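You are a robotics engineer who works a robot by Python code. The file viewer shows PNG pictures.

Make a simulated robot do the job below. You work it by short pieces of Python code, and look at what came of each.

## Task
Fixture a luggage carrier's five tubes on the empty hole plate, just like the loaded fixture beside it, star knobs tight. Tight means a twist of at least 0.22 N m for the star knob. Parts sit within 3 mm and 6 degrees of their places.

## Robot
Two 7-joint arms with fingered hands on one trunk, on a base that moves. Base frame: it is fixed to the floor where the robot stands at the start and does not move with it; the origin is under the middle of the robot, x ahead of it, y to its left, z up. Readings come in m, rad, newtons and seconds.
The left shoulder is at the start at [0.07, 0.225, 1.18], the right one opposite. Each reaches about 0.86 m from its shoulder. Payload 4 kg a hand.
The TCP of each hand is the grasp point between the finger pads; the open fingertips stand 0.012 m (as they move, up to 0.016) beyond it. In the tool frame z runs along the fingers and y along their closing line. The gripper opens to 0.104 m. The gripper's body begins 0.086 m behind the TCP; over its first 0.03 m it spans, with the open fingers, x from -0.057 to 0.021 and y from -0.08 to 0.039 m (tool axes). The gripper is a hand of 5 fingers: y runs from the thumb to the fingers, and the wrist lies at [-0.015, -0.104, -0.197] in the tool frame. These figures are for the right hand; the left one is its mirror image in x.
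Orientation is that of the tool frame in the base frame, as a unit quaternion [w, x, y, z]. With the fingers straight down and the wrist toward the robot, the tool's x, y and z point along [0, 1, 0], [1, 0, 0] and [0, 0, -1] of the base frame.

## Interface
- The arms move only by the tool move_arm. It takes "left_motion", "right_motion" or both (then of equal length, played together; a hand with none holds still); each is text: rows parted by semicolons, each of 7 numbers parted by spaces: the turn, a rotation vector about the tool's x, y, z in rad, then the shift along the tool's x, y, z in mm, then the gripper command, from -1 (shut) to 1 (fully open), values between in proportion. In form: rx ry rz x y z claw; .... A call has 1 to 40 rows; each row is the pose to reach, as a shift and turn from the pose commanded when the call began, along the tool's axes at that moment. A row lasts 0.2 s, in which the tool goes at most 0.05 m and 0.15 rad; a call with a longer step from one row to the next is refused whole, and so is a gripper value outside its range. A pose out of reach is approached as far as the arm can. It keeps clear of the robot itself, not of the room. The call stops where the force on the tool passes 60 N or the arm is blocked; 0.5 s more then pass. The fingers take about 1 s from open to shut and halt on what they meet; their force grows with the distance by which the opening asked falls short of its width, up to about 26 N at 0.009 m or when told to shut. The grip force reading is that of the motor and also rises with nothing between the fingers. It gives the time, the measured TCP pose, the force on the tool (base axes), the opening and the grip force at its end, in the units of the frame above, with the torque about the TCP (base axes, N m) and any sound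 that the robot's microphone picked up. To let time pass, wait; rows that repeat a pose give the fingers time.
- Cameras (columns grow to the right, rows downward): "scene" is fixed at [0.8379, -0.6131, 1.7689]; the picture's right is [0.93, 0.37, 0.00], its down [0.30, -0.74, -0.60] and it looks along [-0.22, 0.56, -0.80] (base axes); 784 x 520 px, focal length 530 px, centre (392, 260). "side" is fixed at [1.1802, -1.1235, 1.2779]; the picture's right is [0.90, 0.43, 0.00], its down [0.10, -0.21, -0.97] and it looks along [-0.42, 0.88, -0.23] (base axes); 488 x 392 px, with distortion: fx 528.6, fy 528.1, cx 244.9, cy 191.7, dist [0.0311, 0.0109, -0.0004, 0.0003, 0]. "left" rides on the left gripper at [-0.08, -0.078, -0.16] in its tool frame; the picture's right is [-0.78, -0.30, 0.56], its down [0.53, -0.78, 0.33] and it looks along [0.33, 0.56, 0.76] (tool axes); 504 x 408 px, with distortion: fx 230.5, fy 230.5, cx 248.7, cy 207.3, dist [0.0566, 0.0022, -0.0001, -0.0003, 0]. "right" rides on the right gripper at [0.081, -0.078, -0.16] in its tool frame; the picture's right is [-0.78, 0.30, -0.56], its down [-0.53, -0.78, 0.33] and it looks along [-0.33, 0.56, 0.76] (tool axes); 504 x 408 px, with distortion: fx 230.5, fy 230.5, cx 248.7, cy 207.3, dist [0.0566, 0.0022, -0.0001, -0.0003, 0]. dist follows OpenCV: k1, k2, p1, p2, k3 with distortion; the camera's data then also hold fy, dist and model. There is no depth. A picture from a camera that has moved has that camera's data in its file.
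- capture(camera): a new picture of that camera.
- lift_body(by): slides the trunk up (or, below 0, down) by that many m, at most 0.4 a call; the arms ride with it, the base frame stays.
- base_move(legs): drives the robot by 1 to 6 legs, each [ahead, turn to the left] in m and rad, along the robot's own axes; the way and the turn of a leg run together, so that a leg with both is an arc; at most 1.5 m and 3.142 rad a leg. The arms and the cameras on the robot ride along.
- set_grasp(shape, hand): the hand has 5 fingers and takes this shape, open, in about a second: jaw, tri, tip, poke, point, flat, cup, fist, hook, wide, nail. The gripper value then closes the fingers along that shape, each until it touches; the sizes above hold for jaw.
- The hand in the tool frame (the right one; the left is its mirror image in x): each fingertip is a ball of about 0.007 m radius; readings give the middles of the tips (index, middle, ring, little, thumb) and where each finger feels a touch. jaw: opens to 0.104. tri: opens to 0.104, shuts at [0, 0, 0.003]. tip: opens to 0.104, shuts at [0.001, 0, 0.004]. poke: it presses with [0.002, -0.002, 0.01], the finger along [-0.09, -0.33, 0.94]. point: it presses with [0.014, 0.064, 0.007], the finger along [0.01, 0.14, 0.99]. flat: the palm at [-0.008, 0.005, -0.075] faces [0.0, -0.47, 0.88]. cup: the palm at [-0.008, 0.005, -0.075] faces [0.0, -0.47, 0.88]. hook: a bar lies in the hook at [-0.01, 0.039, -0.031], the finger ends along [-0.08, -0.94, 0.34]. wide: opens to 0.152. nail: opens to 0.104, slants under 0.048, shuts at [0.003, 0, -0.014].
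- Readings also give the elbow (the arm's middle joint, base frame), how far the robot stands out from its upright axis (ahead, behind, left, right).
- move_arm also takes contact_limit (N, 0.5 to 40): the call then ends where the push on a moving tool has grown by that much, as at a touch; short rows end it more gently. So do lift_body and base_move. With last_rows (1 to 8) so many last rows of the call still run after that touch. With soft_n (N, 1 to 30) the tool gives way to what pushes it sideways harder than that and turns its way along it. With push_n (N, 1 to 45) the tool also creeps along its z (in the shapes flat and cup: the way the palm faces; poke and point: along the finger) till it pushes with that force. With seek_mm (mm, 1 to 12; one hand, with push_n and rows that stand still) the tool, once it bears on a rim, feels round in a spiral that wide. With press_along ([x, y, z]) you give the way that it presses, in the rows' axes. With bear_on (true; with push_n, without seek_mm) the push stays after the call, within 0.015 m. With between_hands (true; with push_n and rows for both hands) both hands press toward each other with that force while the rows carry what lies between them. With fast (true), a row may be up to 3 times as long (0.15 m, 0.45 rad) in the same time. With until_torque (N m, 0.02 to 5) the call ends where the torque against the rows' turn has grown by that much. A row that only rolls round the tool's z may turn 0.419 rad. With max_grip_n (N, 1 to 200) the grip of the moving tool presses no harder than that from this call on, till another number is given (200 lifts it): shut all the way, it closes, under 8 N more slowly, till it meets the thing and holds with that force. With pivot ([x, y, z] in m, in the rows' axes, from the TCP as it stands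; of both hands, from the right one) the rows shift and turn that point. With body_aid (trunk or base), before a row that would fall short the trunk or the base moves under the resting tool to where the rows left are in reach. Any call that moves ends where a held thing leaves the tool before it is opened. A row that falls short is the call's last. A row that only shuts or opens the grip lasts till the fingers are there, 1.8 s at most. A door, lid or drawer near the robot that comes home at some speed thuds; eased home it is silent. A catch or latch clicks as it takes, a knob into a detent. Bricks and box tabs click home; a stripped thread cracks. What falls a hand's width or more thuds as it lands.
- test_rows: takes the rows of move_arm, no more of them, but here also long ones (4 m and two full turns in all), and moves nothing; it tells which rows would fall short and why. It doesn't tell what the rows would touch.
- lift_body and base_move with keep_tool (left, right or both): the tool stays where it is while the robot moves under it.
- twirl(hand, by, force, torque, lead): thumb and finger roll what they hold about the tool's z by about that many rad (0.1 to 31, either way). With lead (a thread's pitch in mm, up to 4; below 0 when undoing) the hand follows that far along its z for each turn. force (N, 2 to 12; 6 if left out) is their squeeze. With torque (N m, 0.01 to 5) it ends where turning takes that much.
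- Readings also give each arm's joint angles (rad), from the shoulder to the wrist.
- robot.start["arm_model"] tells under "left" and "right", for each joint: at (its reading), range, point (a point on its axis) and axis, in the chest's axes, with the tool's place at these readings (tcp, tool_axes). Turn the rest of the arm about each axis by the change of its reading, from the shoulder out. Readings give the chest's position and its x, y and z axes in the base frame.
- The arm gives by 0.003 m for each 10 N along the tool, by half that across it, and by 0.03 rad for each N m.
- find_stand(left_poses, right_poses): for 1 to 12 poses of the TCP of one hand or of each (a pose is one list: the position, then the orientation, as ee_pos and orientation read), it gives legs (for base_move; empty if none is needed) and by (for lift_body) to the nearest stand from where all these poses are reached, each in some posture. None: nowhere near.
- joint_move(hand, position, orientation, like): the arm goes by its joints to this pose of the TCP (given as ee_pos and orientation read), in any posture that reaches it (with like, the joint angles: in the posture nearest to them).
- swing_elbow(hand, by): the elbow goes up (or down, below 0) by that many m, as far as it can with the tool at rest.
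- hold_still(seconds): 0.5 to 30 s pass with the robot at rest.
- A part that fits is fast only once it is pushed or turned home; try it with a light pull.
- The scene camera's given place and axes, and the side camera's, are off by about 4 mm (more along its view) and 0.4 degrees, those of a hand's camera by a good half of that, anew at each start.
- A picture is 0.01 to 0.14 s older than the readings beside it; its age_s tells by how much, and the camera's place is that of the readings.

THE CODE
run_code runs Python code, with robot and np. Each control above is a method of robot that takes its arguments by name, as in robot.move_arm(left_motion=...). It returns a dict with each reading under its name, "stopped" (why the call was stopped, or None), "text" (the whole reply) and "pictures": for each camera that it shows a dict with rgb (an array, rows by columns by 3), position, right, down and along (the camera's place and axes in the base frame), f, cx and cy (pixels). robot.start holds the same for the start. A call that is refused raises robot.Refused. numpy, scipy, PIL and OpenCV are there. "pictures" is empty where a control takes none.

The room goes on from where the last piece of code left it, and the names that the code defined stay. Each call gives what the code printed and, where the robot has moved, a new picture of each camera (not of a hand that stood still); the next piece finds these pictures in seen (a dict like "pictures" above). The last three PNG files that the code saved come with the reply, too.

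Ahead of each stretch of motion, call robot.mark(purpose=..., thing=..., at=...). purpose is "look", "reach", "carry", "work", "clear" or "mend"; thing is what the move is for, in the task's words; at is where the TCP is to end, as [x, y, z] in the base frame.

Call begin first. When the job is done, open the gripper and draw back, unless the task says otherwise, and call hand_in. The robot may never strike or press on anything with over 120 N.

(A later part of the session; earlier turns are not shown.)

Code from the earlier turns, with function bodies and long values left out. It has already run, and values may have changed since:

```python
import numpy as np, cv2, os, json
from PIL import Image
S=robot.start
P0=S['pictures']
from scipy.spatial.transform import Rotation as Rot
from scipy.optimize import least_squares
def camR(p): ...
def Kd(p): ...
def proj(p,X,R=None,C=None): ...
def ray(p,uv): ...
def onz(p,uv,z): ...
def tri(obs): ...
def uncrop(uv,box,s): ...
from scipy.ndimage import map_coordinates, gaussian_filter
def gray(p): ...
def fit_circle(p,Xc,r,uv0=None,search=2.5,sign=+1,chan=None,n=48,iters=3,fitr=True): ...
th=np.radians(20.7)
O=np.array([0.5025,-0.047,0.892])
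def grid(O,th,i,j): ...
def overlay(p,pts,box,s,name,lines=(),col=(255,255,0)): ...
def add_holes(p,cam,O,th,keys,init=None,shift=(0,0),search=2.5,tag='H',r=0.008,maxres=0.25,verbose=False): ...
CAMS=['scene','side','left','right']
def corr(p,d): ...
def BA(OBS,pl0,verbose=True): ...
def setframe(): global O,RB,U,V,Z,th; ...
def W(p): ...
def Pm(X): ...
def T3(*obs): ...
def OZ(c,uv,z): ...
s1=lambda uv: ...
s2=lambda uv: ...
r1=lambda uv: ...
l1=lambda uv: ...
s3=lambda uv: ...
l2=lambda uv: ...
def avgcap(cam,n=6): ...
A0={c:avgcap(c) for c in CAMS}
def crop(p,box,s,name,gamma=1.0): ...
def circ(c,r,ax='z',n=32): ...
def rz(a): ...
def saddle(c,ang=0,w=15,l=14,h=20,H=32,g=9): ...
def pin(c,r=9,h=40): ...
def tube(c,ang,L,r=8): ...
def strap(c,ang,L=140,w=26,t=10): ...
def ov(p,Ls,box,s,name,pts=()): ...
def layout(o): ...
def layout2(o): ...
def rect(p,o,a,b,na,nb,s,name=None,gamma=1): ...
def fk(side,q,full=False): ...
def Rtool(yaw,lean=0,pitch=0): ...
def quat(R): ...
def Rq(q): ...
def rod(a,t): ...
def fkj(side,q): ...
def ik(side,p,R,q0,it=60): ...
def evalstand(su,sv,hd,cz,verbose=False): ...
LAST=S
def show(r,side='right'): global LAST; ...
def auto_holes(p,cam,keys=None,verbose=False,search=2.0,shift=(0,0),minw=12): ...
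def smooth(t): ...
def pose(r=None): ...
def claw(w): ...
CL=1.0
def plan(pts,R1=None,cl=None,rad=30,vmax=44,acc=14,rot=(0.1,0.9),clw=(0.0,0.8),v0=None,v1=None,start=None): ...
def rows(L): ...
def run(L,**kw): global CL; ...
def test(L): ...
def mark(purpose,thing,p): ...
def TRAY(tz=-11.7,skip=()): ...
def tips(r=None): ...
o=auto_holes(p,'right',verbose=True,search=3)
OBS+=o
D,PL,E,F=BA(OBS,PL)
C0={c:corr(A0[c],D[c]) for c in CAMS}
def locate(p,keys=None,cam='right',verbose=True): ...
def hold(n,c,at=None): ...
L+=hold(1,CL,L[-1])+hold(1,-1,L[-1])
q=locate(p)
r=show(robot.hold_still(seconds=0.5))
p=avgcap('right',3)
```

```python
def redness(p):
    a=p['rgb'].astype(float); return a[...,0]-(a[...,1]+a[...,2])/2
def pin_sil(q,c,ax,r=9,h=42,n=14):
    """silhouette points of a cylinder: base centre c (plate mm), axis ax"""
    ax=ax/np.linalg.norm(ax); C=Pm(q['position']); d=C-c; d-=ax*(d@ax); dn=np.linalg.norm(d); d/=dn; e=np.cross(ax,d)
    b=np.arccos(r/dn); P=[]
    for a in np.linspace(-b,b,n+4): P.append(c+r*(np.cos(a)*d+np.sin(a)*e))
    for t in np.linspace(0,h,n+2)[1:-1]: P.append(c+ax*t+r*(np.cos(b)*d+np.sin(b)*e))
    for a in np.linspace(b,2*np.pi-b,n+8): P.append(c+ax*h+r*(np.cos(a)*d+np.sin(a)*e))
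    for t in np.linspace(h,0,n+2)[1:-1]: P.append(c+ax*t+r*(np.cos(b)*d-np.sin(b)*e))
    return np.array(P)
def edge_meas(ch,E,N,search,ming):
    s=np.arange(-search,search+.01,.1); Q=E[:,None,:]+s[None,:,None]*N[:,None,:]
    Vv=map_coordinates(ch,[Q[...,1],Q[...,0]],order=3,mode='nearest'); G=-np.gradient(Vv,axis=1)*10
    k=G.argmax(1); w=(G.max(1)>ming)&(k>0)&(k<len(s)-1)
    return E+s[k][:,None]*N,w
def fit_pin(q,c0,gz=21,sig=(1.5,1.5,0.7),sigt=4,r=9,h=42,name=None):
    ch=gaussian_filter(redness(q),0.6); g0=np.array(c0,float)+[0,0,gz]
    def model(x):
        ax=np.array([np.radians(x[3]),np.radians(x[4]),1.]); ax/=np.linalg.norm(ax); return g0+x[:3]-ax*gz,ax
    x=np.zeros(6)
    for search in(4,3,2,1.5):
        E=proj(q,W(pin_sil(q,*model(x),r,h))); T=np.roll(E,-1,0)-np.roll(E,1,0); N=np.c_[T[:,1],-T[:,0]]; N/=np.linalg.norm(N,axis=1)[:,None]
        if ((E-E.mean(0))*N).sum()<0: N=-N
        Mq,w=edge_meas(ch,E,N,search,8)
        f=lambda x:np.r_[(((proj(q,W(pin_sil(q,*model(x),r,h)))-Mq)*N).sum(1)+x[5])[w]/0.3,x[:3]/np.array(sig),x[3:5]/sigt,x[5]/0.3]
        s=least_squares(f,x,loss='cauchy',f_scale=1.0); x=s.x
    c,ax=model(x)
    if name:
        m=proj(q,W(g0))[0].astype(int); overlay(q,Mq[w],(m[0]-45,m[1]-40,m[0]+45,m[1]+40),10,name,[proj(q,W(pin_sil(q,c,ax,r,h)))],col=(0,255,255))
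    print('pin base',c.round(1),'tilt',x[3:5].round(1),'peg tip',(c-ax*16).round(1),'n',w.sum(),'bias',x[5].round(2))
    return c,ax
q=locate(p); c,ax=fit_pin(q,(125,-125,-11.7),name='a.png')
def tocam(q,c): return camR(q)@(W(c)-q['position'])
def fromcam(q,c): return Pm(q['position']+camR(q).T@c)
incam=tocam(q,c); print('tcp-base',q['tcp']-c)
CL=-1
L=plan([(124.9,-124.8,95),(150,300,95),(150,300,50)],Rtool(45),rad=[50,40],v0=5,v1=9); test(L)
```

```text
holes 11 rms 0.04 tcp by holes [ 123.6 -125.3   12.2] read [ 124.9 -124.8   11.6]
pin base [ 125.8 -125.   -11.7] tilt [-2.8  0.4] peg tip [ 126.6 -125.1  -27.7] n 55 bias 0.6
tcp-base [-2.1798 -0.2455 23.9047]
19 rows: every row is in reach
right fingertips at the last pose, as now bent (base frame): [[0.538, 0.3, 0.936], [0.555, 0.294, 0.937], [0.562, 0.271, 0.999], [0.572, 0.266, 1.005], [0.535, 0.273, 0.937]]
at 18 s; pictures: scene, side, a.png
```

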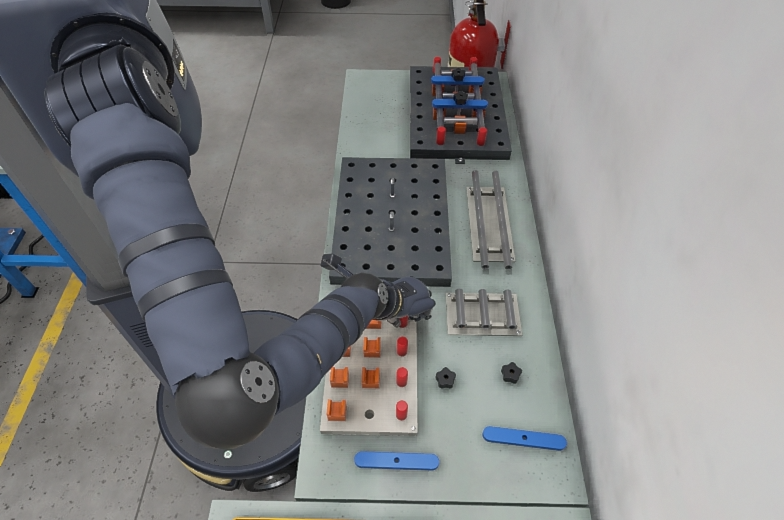

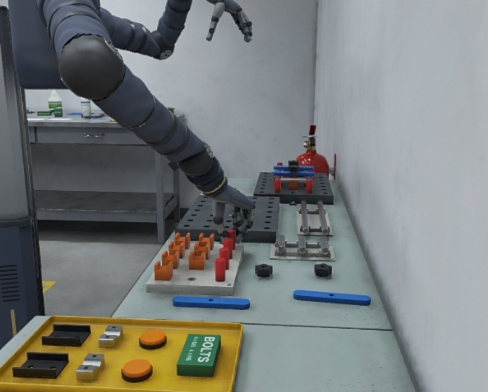

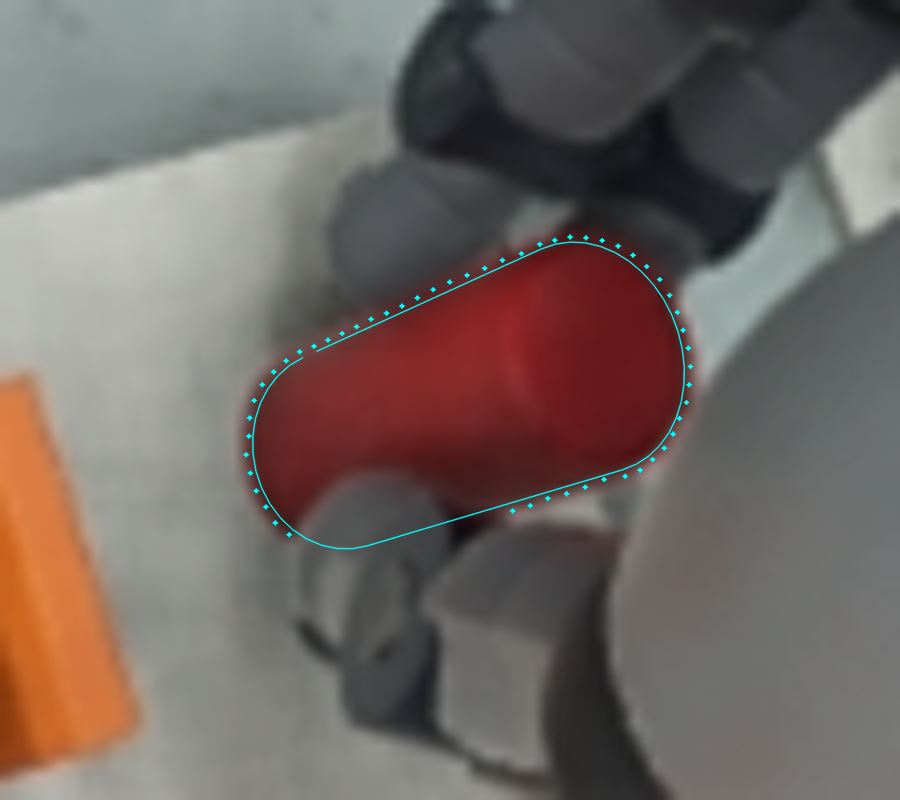

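```python
qA=corr(OBS[-1][0],D['right']+E[7])
for rr,hh in[(9,42),(9.5,40),(10,40),(9.5,41),(10,39)]:
    print(rr,hh)
    for qq,v in[(qA,-125),(qA,-185),(q,-185),(q,-125),(C0['right'],-125)]:
        fit_pin(qq,(125,v,-11.7),r=rr,h=hh)
```

```text
9 42
pin base [ 125.3 -125.3  -11.7] tilt [-2.3  0.3] peg tip [ 125.9 -125.4  -27.7] n 68 bias 0.51
pin base [ 125.6 -185.7  -11.8] tilt [-3.   1.5] peg tip [ 126.4 -186.2  -27.7] n 68 bias 0.77
pin base [ 125.6 -185.9  -11.8] tilt [-3.2  1.7] peg tip [ 126.5 -186.3  -27.8] n 68 bias 0.84
pin base [ 125.8 -125.   -11.7] tilt [-2.8  0.4] peg tip [ 126.6 -125.1  -27.7] n 55 bias 0.6
pin base [ 126.4 -125.4  -11.6] tilt [-4.1  1.1] peg tip [ 127.6 -125.6  -27.6] n 68 bias 0.05
9.5 40
pin base [ 125.2 -125.3  -11.6] tilt [-0.2  0.3] peg tip [ 125.2 -125.4  -27.6] n 68 bias 0.05
pin base [ 125.3 -185.6  -11.7] tilt [-0.8  0.2] peg tip [ 125.5 -185.6  -27.7] n 68 bias 0.2
pin base [ 125.2 -185.6  -11.6] tilt [-0.1 -0. ] peg tip [ 125.2 -185.5  -27.6] n 68 bias 0.22
pin base [ 125.5 -125.1  -11.6] tilt [0.2 0.5] peg tip [ 125.5 -125.3  -27.6] n 55 bias 0.13
pin base [ 126.  -125.3  -11.6] tilt [-0.8  0.2] peg tip [ 126.2 -125.3  -27.6] n 68 bias -0.22
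10 40
pin base [ 125.1 -125.3  -11.7] tilt [-0.   0.3] peg tip [ 125.2 -125.4  -27.7] n 68 bias -0.47
pin base [ 125.2 -185.5  -11.8] tilt [-0.3  0. ] peg tip [ 125.3 -185.5  -27.8] n 68 bias -0.39
pin base [ 125.  -185.5  -11.7] tilt [ 0.6 -0.3] peg tip [ 124.9 -185.4  -27.7] n 68 bias -0.47
pin base [ 125.4 -125.1  -11.7] tilt [0.8 0.5] peg tip [ 125.2 -125.2  -27.7] n 55 bias -0.47
pin base [ 125.8 -125.2  -11.6] tilt [-0.2  0. ] peg tip [ 125.9 -125.2  -27.6] n 68 bias -0.51
9.5 41
pin base [ 125.2 -125.3  -11.7] tilt [-1.2  0.2] peg tip [ 125.6 -125.3  -27.7] n 68 bias 0.02
pin base [ 125.4 -185.6  -11.8] tilt [-1.7  0.8] peg tip [ 125.8 -185.8  -27.7] n 68 bias 0.17
pin base [ 125.3 -185.6  -11.7] tilt [-1.3  0.7] peg tip [ 125.6 -185.8  -27.7] n 68 bias 0.16
pin base [ 125.6 -125.1  -11.7] tilt [-1.2  0.4] peg tip [ 126.  -125.2  -27.7] n 55 bias 0.06
pin base [ 126.1 -125.3  -11.6] tilt [-2.3  0.6] peg tip [ 126.8 -125.5  -27.6] n 68 bias -0.22
10 39
pin base [ 125.1 -125.3  -11.6] tilt [1.1 0.3] peg tip [ 124.8 -125.4  -27.6] n 68 bias -0.43
pin base [ 125.1 -185.4  -11.7] tilt [ 0.8 -0.7] peg tip [ 124.9 -185.3  -27.7] n 68 bias -0.37
pin base [ 124.8 -185.3  -11.6] tilt [ 2.2 -1.3] peg tip [ 124.2 -185.   -27.5] n 68 bias -0.43
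pin base [ 125.4 -125.2  -11.6] tilt [2.3 0.6] peg tip [ 124.7 -125.3  -27.6] n 55 bias -0.4
pin base [ 125.7 -125.2  -11.5] tilt [ 1.3 -0.4] peg tip [ 125.3 -125.1  -27.5] n 68 bias -0.49
at 18 s; pictures: none, as the robot has not moved
```

```python
PR,PH=9.6,40
c,ax=fit_pin(q,(125,-125,-11.7),r=PR,h=PH); incam=tocam(q,c)
off=Pm(pose()[0])-c; print(off)
mark('carry','red stop pin to its hole',(150,300,24))
r=run(plan([Pm(pose()[0])*[1,1,0]+[0,0,95],(150+off[0],300+off[1],95),(150+off[0],300+off[1],50)],Rtool(45),rad=[50,40],v0=5,v1=9))
print(r['right_fingertips'], r.get('right_touch'))
p=avgcap('right',3); q=locate(p); c0=fromcam(q,incam); print('predicted',c0); c,ax=fit_pin(q,c0,r=PR,h=PH,name='a.png')
crop(avgcap('scene',3),(380,110,450,180),12,'b.png',0.8); crop(avgcap('side',3),(230,160,300,220),14,'c.png',0.8)
```

```text
pin base [ 125.5 -125.1  -11.6] tilt [0.3 0.5] peg tip [ 125.5 -125.3  -27.6] n 55 bias 0.01
[-0.6704  0.361  23.1854]
t 21.7 stop: None | P [150.  301.9  51. ] yaw 44.9 z-axis [-0.3  0. ] | F [ 0.6 -0.1 -1.8] M [ 0.01  0.05 -0.03] | open 0.0117 grip 13.8 | q [0.775, 0.03, -1.244, 1.208, 0.305, -1.005, 0.768]
[[0.0087, 0.0103, 0.0043], [-0.0095, 0.0099, 0.003], [-0.0253, -0.0049, -0.0665], [-0.0376, -0.0054, -0.0701], [0.0003, -0.0161, 0.0029]] [[0.0061, 0.0067, 0.0032], [-0.0072, 0.0071, 0.0036], None, None, [0.0001, -0.0104, 0.003]]
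holes 7 rms 0.04 tcp by holes [150.3 303.6  51.6] read [150.  301.9  51. ]
predicted [152.118  300.5931  27.2393]
pin base [152.  300.2  27.3] tilt [1.6 0.7] peg tip [151.6 300.   11.3] n 53 bias 0.01
at 22 s; pictures: scene, right, side, a.png, b.png, c.png
```

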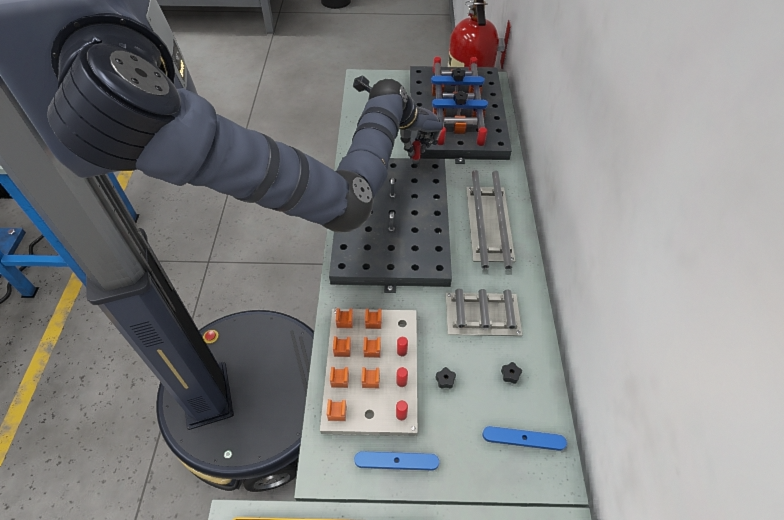

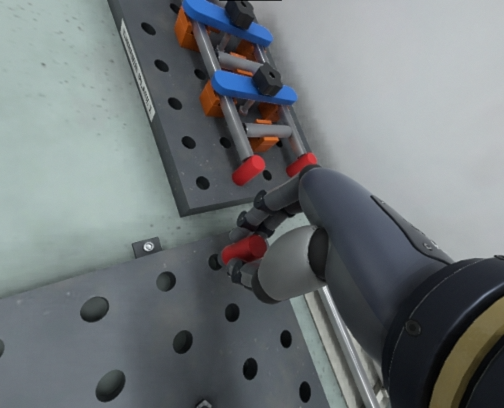

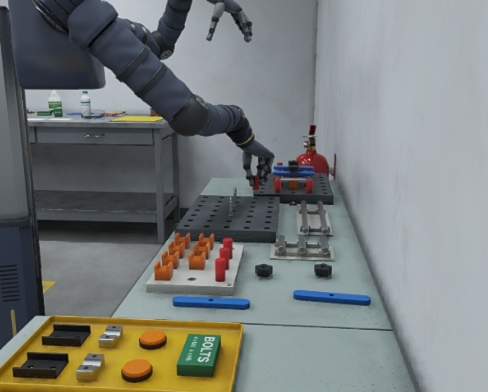

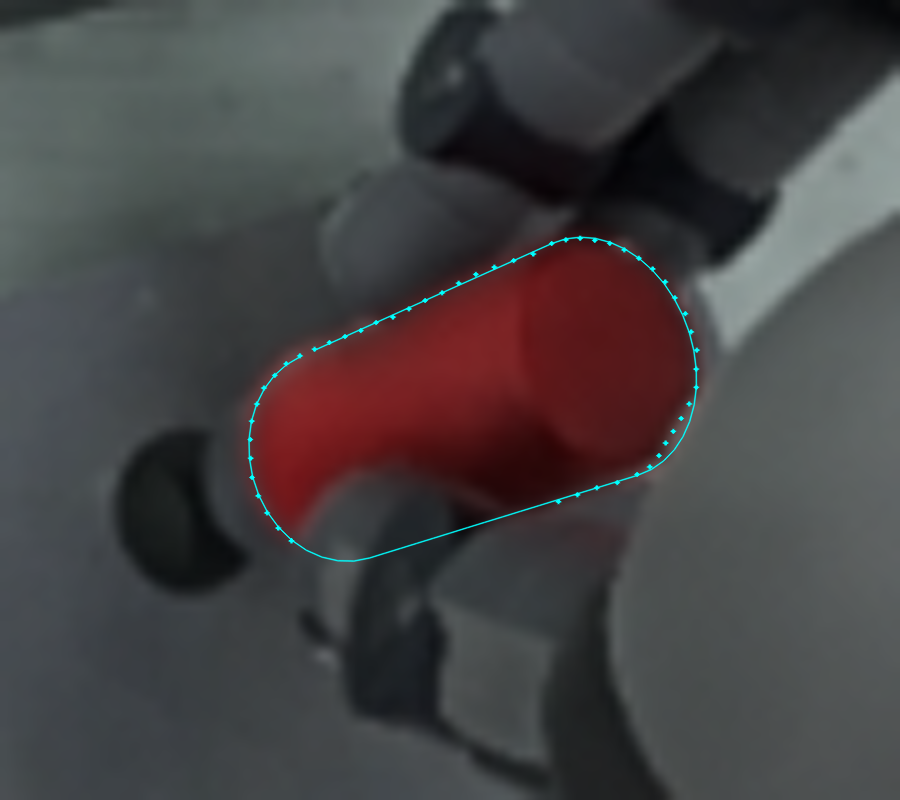

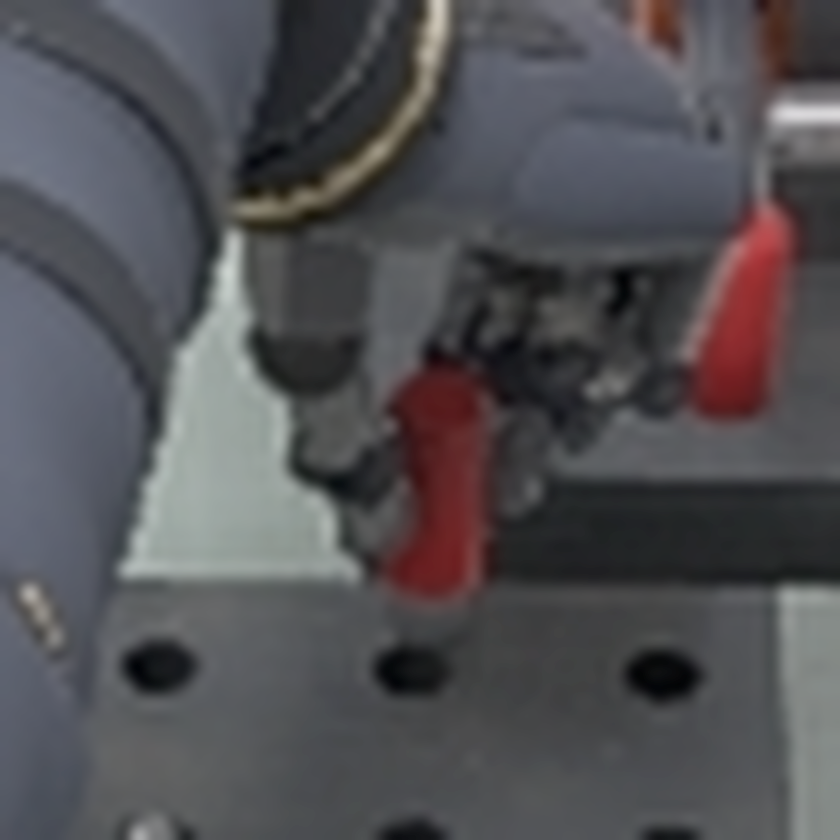

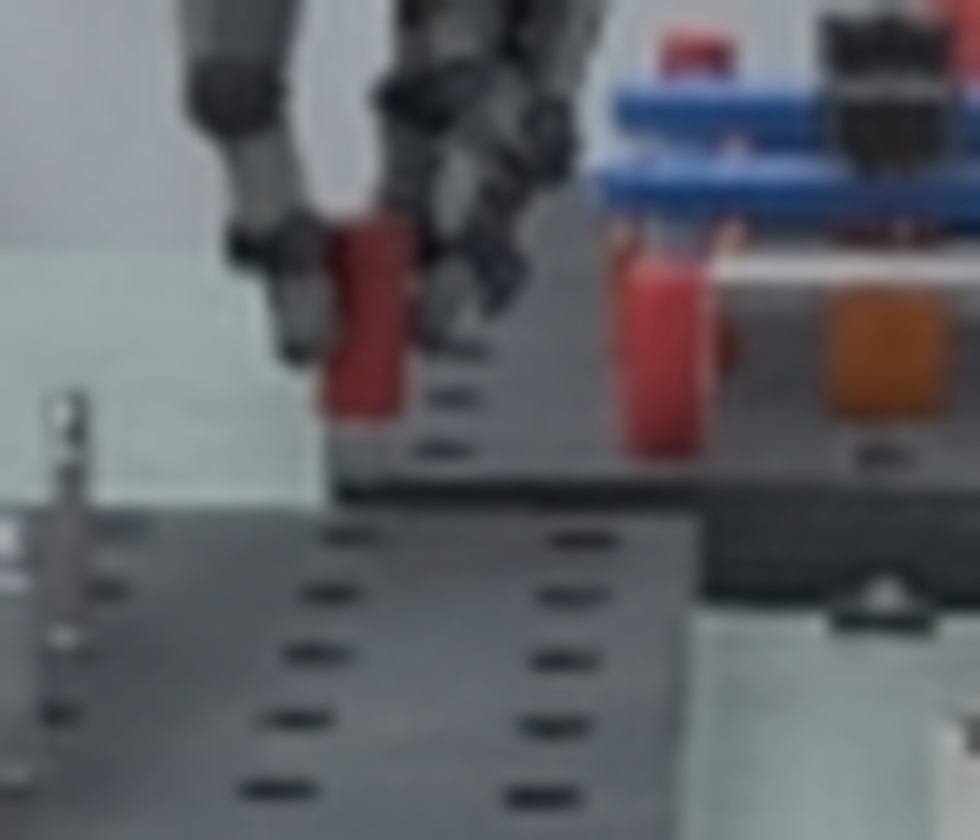

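```python
R0_=Rq(S['right_orientation']); TCAM=camR(P0['right'])@(np.array(S['right_ee_pos'])-P0['right']['position']); RCAM=camR(P0['right'])@R0_
def pic_tcp(p): return Pm(np.array(p['position'])+camR(p).T@TCAM)
print(TCAM,pic_tcp(p),pic_tcp(seen['right']),Pm(pose()[0]),pic_tcp(q))
def lower(d,dz,lim=6,step=4.5,first=5,**kw):
    """shift by d (plate mm) during the first few mm, then straight down by dz in all"""
    p0,R0=pose(); n=max(2,int(np.ceil(dz/step))); L=[]
    for k in range(1,n+1):
        z=dz*k/n; f=min(1,z/first) if first else 1
        L.append((p0+RB@np.array([d[0]*f,d[1]*f,-z])/1000,R0,CL))
    return run(L,contact_limit=lim,**kw)
tip=c-ax*16
r=lower(np.array([150,300])-tip[:2]-[0.1,0],c[2]+1.0)
print(r['text'][-300:] if r['stopped'] else '')
p=avgcap('right',3); q=locate(p); c0=fromcam(q,incam); print('predicted',c0,pic_tcp(p),pic_tcp(q)); c,ax=fit_pin(q,c0,r=PR,h=PH,name='a.png')
```

```text
[-0.003   0.0368  0.1932] [151.3754 300.3439  49.2804] [151.3754 300.3439  49.2804] [149.9656 301.9223  50.9689] [151.794  299.8897  51.8674]
t 23.5 stop: None | P [149.3 302.9  23.8] yaw 44.9 z-axis [0.1 0.1] | F [0.2 0.3 1.8] M [ 0.03 -0.03  0.04] | open 0.0108 grip 14.7 | q [0.745, 0.007, -1.251, 1.126, 0.272, -0.93, 0.77]

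holes 5 rms 0.03 tcp by holes [149.8 303.8  23.8] read [149.3 302.9  23.8]
predicted [150.0652 300.7229  -0.0556] [149.0977 301.2234  22.6283] [149.6983 299.9542  24.5699]
pin base [149.7 300.1   0.1] tilt [2.1 0.8] peg tip [149.2 299.9 -15.9] n 52 bias 0.03
at 24 s; pictures: scene, right, side, a.png
```

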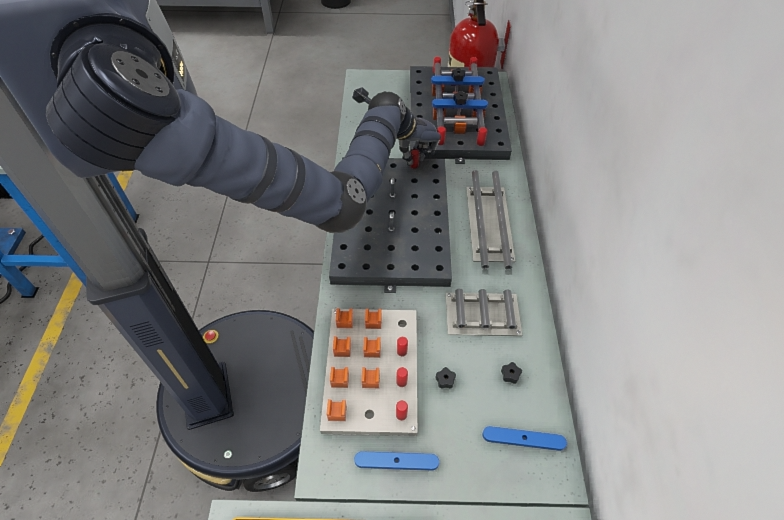

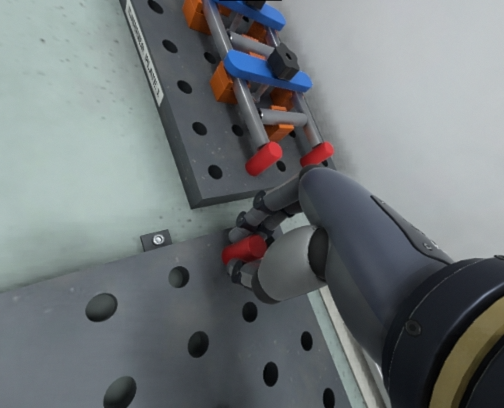

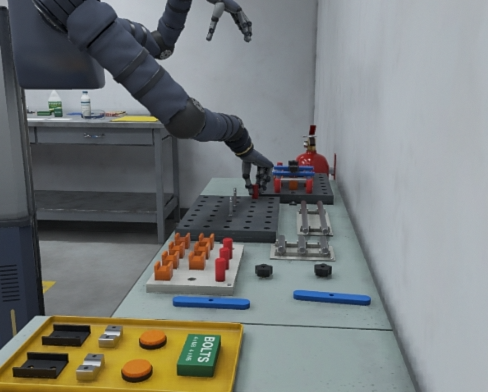

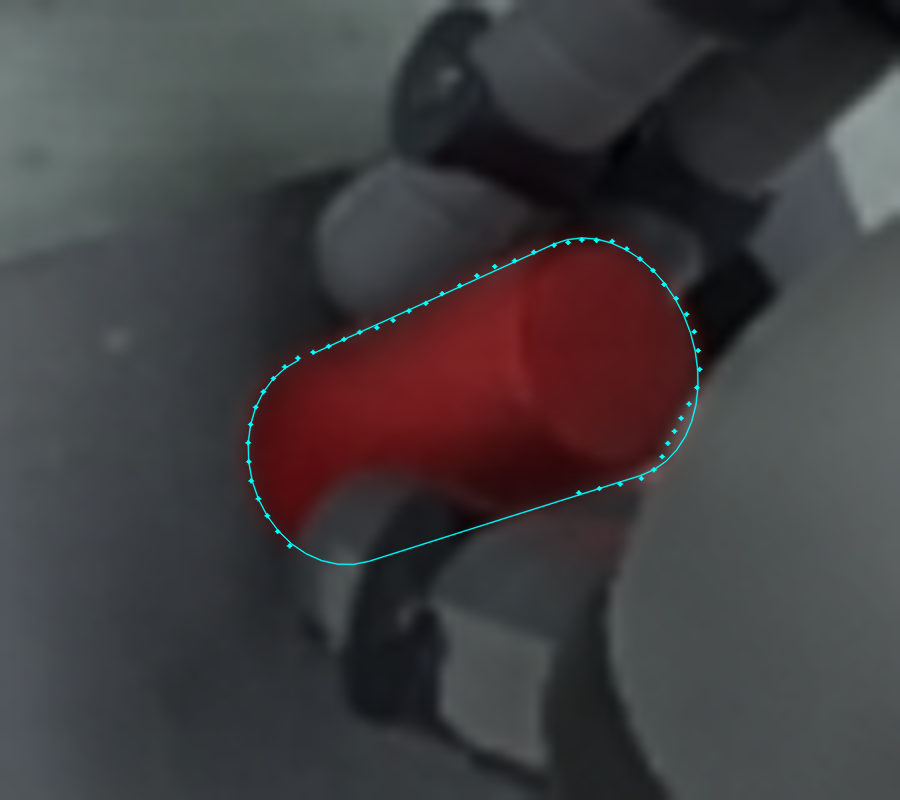

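```python
def reading(r=None):
    r=LAST if r is None else r
    return np.array(r['right_ee_pos']),Rq(r['right_orientation'])
CMD=[W(Pm(reading()[0])+[0,-0.5,-0.8]),Rtool(44.85)]
def pose(r=None): return (CMD[0].copy(),CMD[1].copy()) if r is None else reading(r)
LOG=[]
def run(L,gain=0.25,**kw):
    global CL
    r=robot.move_arm(right_motion=rows(L),**kw); CL=L[-1][2]; show(r)
    pm,Rm=reading(r); moved=r['stopped'] or any(k in kw for k in('push_n','soft_n','seek_mm','until_torque','body_aid'))
    if moved:
        CMD[0]=pm; 
        if Rot.from_matrix(L[-1][1].T@Rm).magnitude()>0.015: CMD[1]=Rm
        else: CMD[1]=L[-1][1]
    else:
        e=pm-L[-1][0]; er=Rot.from_matrix(L[-1][1].T@Rm).as_rotvec()
        print('   read-cmd',(e@RB*1000).round(1),np.degrees(er).round(2))
        g=1 if np.linalg.norm(e)>0.006 else gain
        CMD[0]=L[-1][0]+g*e; CMD[1]=L[-1][1]@Rot.from_rotvec(g*er).as_matrix()
    LOG.append((r['clock'],Pm(CMD[0]),Pm(pm)))
    for l in r['text'].split('\n'):
        if any(w in l.lower() for w in('sound','heard','short','click','thud','crack')): print('   !',l)
    return r
def locate(p,keys=None,cam='right',verbose=True):
    o=auto_holes(p,cam,keys,search=3); q0=corr(p,D[cam])
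    if len(o)<2:
        print('few holes',len(o)); return q0
    X=[grid(O,th,*x[2][1:]) for x in o]; uv=np.array([x[3] for x in o])
    s=least_squares(lambda d:np.r_[((proj(corr(q0,d),X)-uv)/0.1).ravel(),d/np.array([.0007]*3+[.003]*3)],np.zeros(6),loss='soft_l1',x_scale=1e-3)
    q=corr(q0,s.x); HOLEOBS.extend(o)
    if verbose: print('   holes',len(o),'rms',round(float(np.sqrt(((proj(q,X)-uv)**2).mean())),2),'pic tcp',pic_tcp(q0).round(1),'->',pic_tcp(q).round(1))
    return q
HOLEOBS=[]
def here(): return Pm(pose()[0])
def up(z): h=here(); return (h[0],h[1],z)
def fetch(thing,tgt,yaw,wopen,wrel,zup=80,zin=80,grip=14,via=(),relthing=None,vin=7):
    """open, draw back and go round the next part, then shut"""
    global CL
    mark('clear',relthing or 'placed part',up(zup))
    run(hold(1,claw(wrel)),gain=0)
    mark('reach',thing,tgt)
    L=plan([up(zup)]+list(via)+[(tgt[0],tgt[1],zin),tgt],Rtool(yaw),claw(wopen),rad=[max(10,zup-62)]+[60]*len(via)+[max(15,zin-48)],v1=vin,clw=(0.15,0.7),rot=(0.12,0.8))
    L+=hold(1,L[-1][2],L[-1])+hold(3,-1,L[-1])
    r=run(L,max_grip_n=grip,gain=0.15); print('   touch',r.get('right_touch'))
    return r
def carry_pin(src,dst,yaw=45):
    global incam,c,ax,q
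    q=locate(avgcap('right',3)); c,ax=fit_pin(q,(src[0],src[1],-11.7),r=PR,h=PH,sig=(1.5,1.5,0.4)); incam=tocam(q,c); off=here()-c; print('   off',off)
    assert abs(off[0])<4 and abs(off[1])<4 and 0.008<LAST['right_opening']<0.02
    mark('carry','red stop pin to its hole',(dst[0],dst[1],24))
    d=np.array([dst[0]+off[0],dst[1]+off[1],0])
    run(plan([up(100),d+[0,0,100],d+[0,0,off[2]+25]],Rtool(yaw),rad=[55,40],v0=5,v1=9))
    q=locate(avgcap('right',3)); c0=fromcam(q,incam); print('   predicted',c0); c,ax=fit_pin(q,c0,r=PR,h=PH,name='a.png',sigt=2)
fetch('red stop pin in the tray',(124.3,-185.8,12.5),45,40,40,relthing='red stop pin')
carry_pin((125.2,-185.3),(50,300))
```

```text
t 25.1 stop: None | P [149.4 302.   22.4] yaw 44.9 z-axis [0. 0.] | F [ 0.3  0.3 -0.5] M [ 0.02 -0.03  0.  ] | open 0.0395 grip 0.1 | q [0.744, 0.005, -1.253, 1.121, 0.271, -0.927, 0.771]
   read-cmd [ 0.1 -0.4 -0.6] [ 0.   0.  -0.1]
t 31.0 stop: None | P [ 122.8 -186.8   12.8] yaw 44.8 z-axis [0. 0.] | F [-0.  -0.4  1. ] M [0.02 0.   0.02] | open 0.0095 grip 9.8 | q [0.188, 1.332, -1.101, 1.885, 0.267, -0.284, 0.864]
   read-cmd [-1.5 -1.   0.3] [0.   0.   0.17]
   touch [[0.0075, 0.0096, 0.0034], [-0.0061, 0.0088, 0.0043], None, None, [-0.0004, -0.0075, 0.0023]]
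   holes 8 rms 0.03 pic tcp [ 124.4 -189.7   12.2] -> [ 124.1 -189.3   13.2]
pin base [ 125.7 -185.5  -11.7] tilt [-0.3  0.8] peg tip [ 125.7 -185.8  -27.7] n 57 bias 0.02
   off [-1.6025 -0.4168 24.221 ]
t 35.5 stop: None | P [ 47.4 300.   47.5] yaw 44.9 z-axis [ 0.1 -0.1] | F [-0.1 -0.1 -1.5] M [ 0.03  0.01 -0.01] | open 0.0099 grip 13.8 | q [0.618, 0.017, -1.3, 1.452, 0.099, -1.19, 0.92]
   read-cmd [-1.   0.5 -1.8] [-0.02 -0.11  0.05]
   holes 8 rms 0.03 pic tcp [ 48.4 297.9  48.6] -> [ 47.8 298.8  48.6]
   predicted [ 49.3181 302.6433  23.703 ]
pin base [ 47.4 303.5  23.7] tilt [3.5 1.3] peg tip [ 46.5 303.2   7.7] n 57 bias -0.04
at 36 s; pictures: scene, right, side, a.png
```

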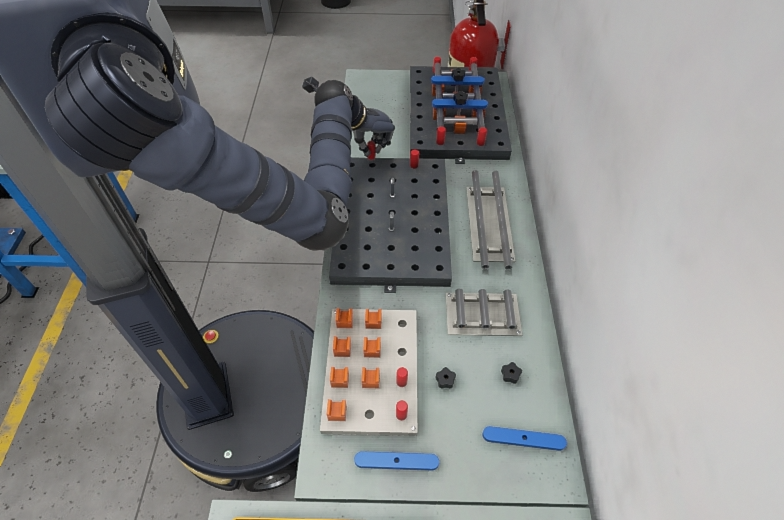

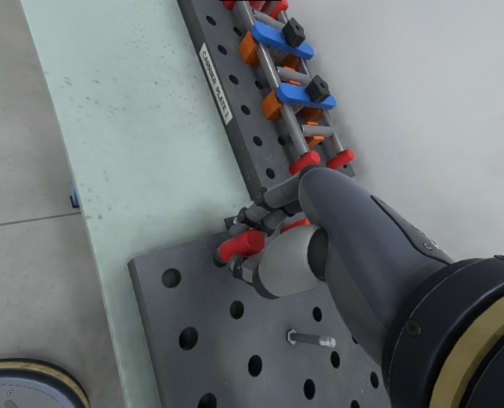

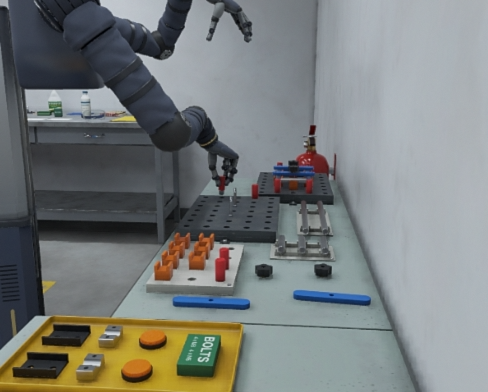

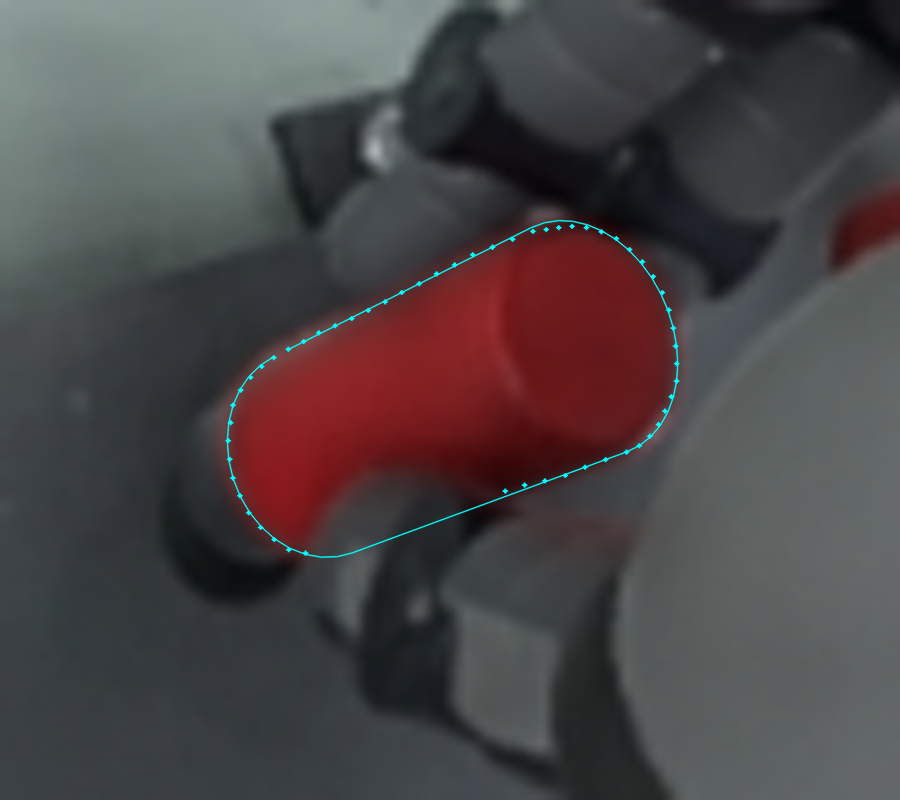

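```python
def fit_pin_mv(qs,c0,gz=21,sig=(2,2,0.7),sigt=4,r=PR,h=PH,name=None):
    chs=[gaussian_filter(redness(q),0.6) for q in qs]; g0=np.array(c0,float)+[0,0,gz]
    def model(x):
        ax=np.array([np.radians(x[3]),np.radians(x[4]),1.]); ax/=np.linalg.norm(ax); return g0+x[:3]-ax*gz,ax
    x=np.zeros(5+len(qs))
    for search in(4,3,2,1.5):
        ms=[]
        for i,(q,ch) in enumerate(zip(qs,chs)):
            E=proj(q,W(pin_sil(q,*model(x),r,h))); T=np.roll(E,-1,0)-np.roll(E,1,0); N=np.c_[T[:,1],-T[:,0]]; N/=np.linalg.norm(N,axis=1)[:,None]
            if ((E-E.mean(0))*N).sum()<0: N=-N
            ms.append((N,)+edge_meas(ch,E,N,search if i==0 else min(search,1.5),8))
        f=lambda x:np.concatenate([(((proj(q,W(pin_sil(q,*model(x),r,h)))-Mq)*N).sum(1)+x[5+i])[w]/(0.3 if i==0 else 0.25) for i,(q,(N,Mq,w)) in enumerate(zip(qs,ms))]+[x[:3]/np.array(sig),x[3:5]/sigt,x[5:]/0.3])
        x=least_squares(f,x,loss='cauchy').x
    c,ax=model(x)
    if name:
        ims=[]
        for i,q in enumerate(qs):
            m=proj(q,W(g0))[0].astype(int); hw=36 if i==0 else 18
            overlay(q,ms[i][1][ms[i][2]],(m[0]-hw,m[1]-hw,m[0]+hw,m[1]+hw),216//hw,'t.tmp.png',[proj(q,W(pin_sil(q,c,ax,r,h))),proj(q,W(circ(c-ax*16,7.7)))],col=(0,255,255)); ims.append(np.array(Image.open('t.tmp.png'))); os.remove('t.tmp.png')
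        Image.fromarray((255*(np.hstack(ims)/255.)**0.75).astype(np.uint8)).save(name)
    print('   mv pin base',c.round(1),'tilt',x[3:5].round(1),'peg tip',(c-ax*16).round(1),'n',[int(m[2].sum()) for m in ms],'bias',x[5:].round(2))
    return c,ax
def fixed(n=3): return [corr(avgcap(k,n),D[k]) for k in('scene','side')]
qs=[q]+fixed()
c,ax=fit_pin_mv(qs,fromcam(q,incam),name='a.png')
```

```text
mv pin base [ 47.7 303.5  23.4] tilt [3.2 1.4] peg tip [ 46.8 303.1   7.4] n [57, 53, 59] bias [ 0.04 -0.47 -0.17]
at 36 s; pictures: a.png
```

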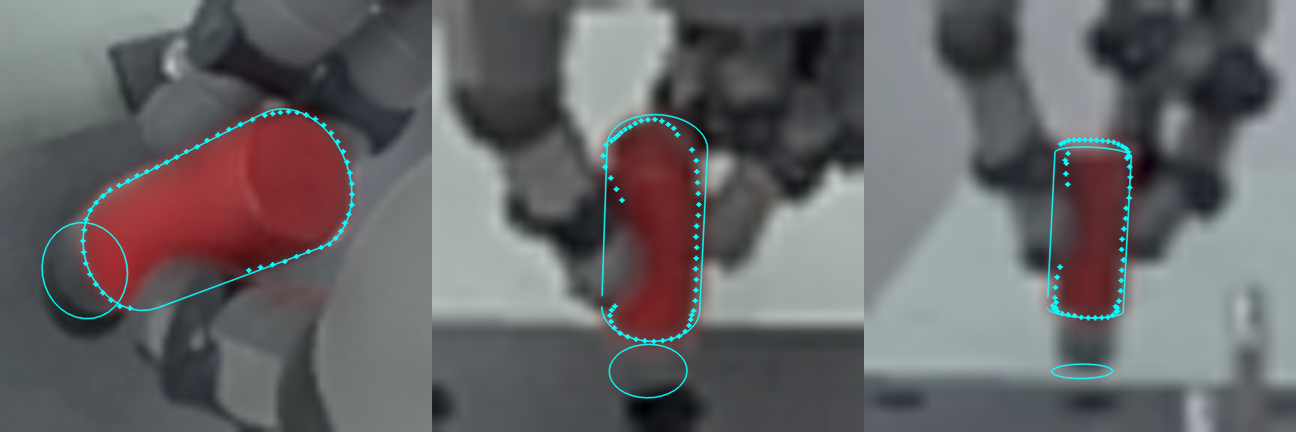

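```python
r=lower((2.5,-3.1),c[2]+1.2,first=4.5)
q=locate(avgcap('right',3)); c0=fromcam(q,incam); print('predicted',c0); c,ax=fit_pin_mv([q]+fixed(),c0,name='a.png')
```

```text
t 37.0 stop: None | P [ 49.5 296.3  25.4] yaw 44.9 z-axis [0.1 0.1] | F [-2.1 -0.6  1.8] M [ 0.02 -0.01  0.04] | open 0.0099 grip 13.8 | q [0.609, 0.026, -1.325, 1.396, 0.087, -1.121, 0.941]
   read-cmd [-1.2 -0.3  1.2] [-0.11  0.05  0.04]
   holes 7 rms 0.05 pic tcp [ 50.3 295.3  26.3] -> [ 50.6 294.7  26. ]
predicted [ 52.1262 298.5461   1.1042]
   mv pin base [ 49.9 299.7   0.9] tilt [5.4 0.3] peg tip [ 48.4 299.6 -15. ] n [57, 52, 61] bias [-0.04 -0.39 -0.31]
at 37 s; pictures: scene, right, side, a.png
```

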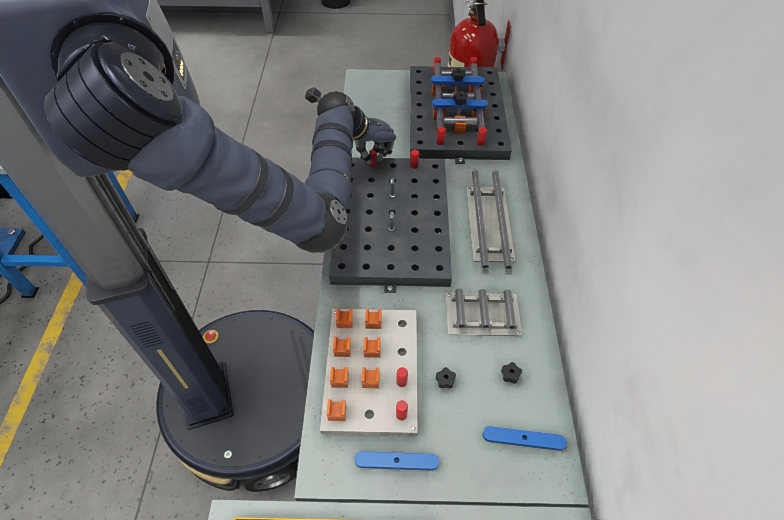

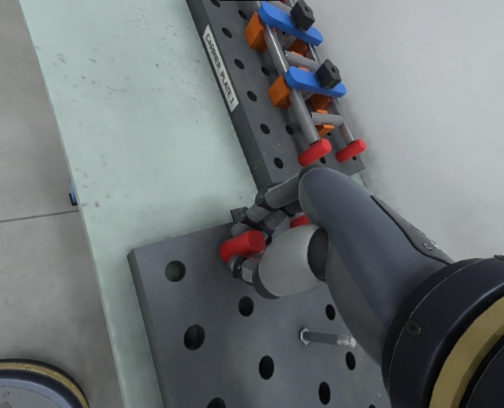

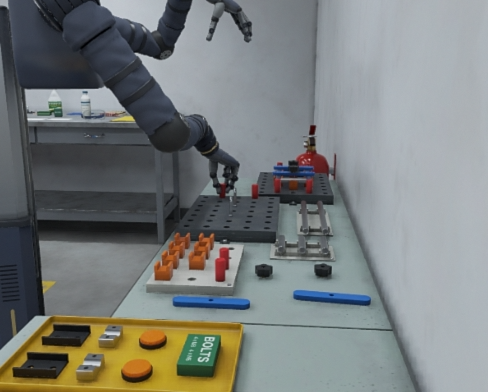

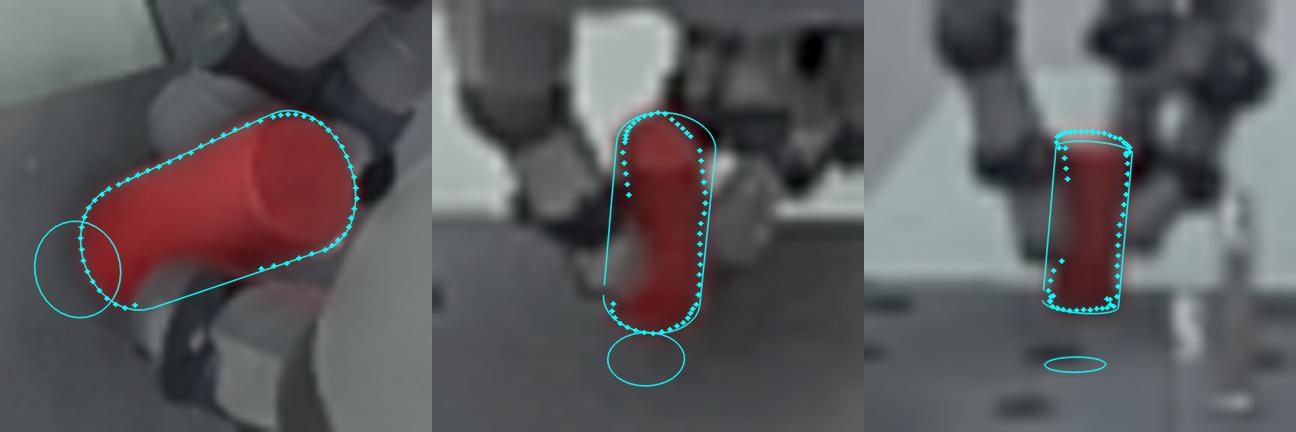

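```python
def carry_pin(src,dst,yaw=45,ztr=100):
    global incam,c,ax,q
    q=locate(avgcap('right',3)); c,ax=fit_pin(q,(src[0],src[1],-11.7),r=PR,h=PH,sig=(1.5,1.5,0.4)); incam=tocam(q,c); off=here()-c; print('   off',off)
    assert abs(off[0])<4 and abs(off[1])<4 and 0.008<LAST['right_opening']<0.02
    mark('carry','red stop pin to its hole',(dst[0],dst[1],24))
    d=np.array([dst[0]+off[0],dst[1]+off[1],0])
    run(plan([up(ztr),d+[0,0,ztr],d+[0,0,off[2]+25]],Rtool(yaw),rad=[ztr-45,40],v0=5,v1=9))
    q=locate(avgcap('right',3)); c0=fromcam(q,incam); print('   predicted',c0); c,ax=fit_pin_mv([q]+fixed(),c0,name='a.png',sigt=2)
fetch('red stop pin in the tray',(126,-244.3,12.5),12,35,40,relthing='red stop pin',zup=95)
carry_pin((125.2,-245.3),(150,0),12,ztr=90)
crop(qs[2],(200,165,300,225),10,'b.png',0.8)
```

```text
t 38.5 stop: None | P [ 49.9 296.6  22.6] yaw 44.8 z-axis [0. 0.] | F [0.  0.1 0.4] M [ 0.01 -0.03  0.01] | open 0.0413 grip 0.0 | q [0.607, 0.026, -1.326, 1.393, 0.086, -1.119, 0.942]
   read-cmd [-0.4  0.1 -1.9] [0.03 0.01 0.14]
t 44.8 stop: None | P [ 125.5 -243.8   12.7] yaw 12.5 z-axis [ 0.2 -0. ] | F [-0.3 -0.7 -0.3] M [ 0.01 -0.    0.01] | open 0.0142 grip 10.1 | q [-0.021, 1.37, -0.974, 1.953, -0.15, -0.623, 1.689]
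   read-cmd [-0.5  0.5  0.2] [-0.16 -0.05 -0.46]
   touch [[0.0068, 0.0051, 0.0037], [-0.0064, 0.0059, 0.0031], None, None, [-0.0008, -0.0128, 0.002]]
few holes 0
pin base [ 123.2 -245.9  -11.7] tilt [0.2 0.4] peg tip [ 123.1 -246.   -27.7] n 55 bias -0.05
   off [ 2.7099  1.6542 24.2569]
t 48.3 stop: None | P [154.1   2.3  48.4] yaw 11.8 z-axis [ 0.2 -0.1] | F [ 0.5  0.4 -1.9] M [-0.   -0.01  0.02] | open 0.0119 grip 14.1 | q [0.391, 0.737, -1.054, 1.955, 0.079, -1.269, 1.272]
   read-cmd [ 1.4  0.6 -0.9] [-0.21 -0.15  0.21]
   holes 12 rms 0.04 pic tcp [152.1  -1.3  48.9] -> [152.9  -0.2  49.2]
   predicted [152.1049   0.4216  25.0391]
   mv pin base [152.3   0.6  24.9] tilt [ 0.5 -0.1] peg tip [152.2   0.6   8.9] n [54, 44, 65] bias [-0.07  0.02 -0.08]
at 48 s; pictures: scene, right, side, a.png, b.png
```

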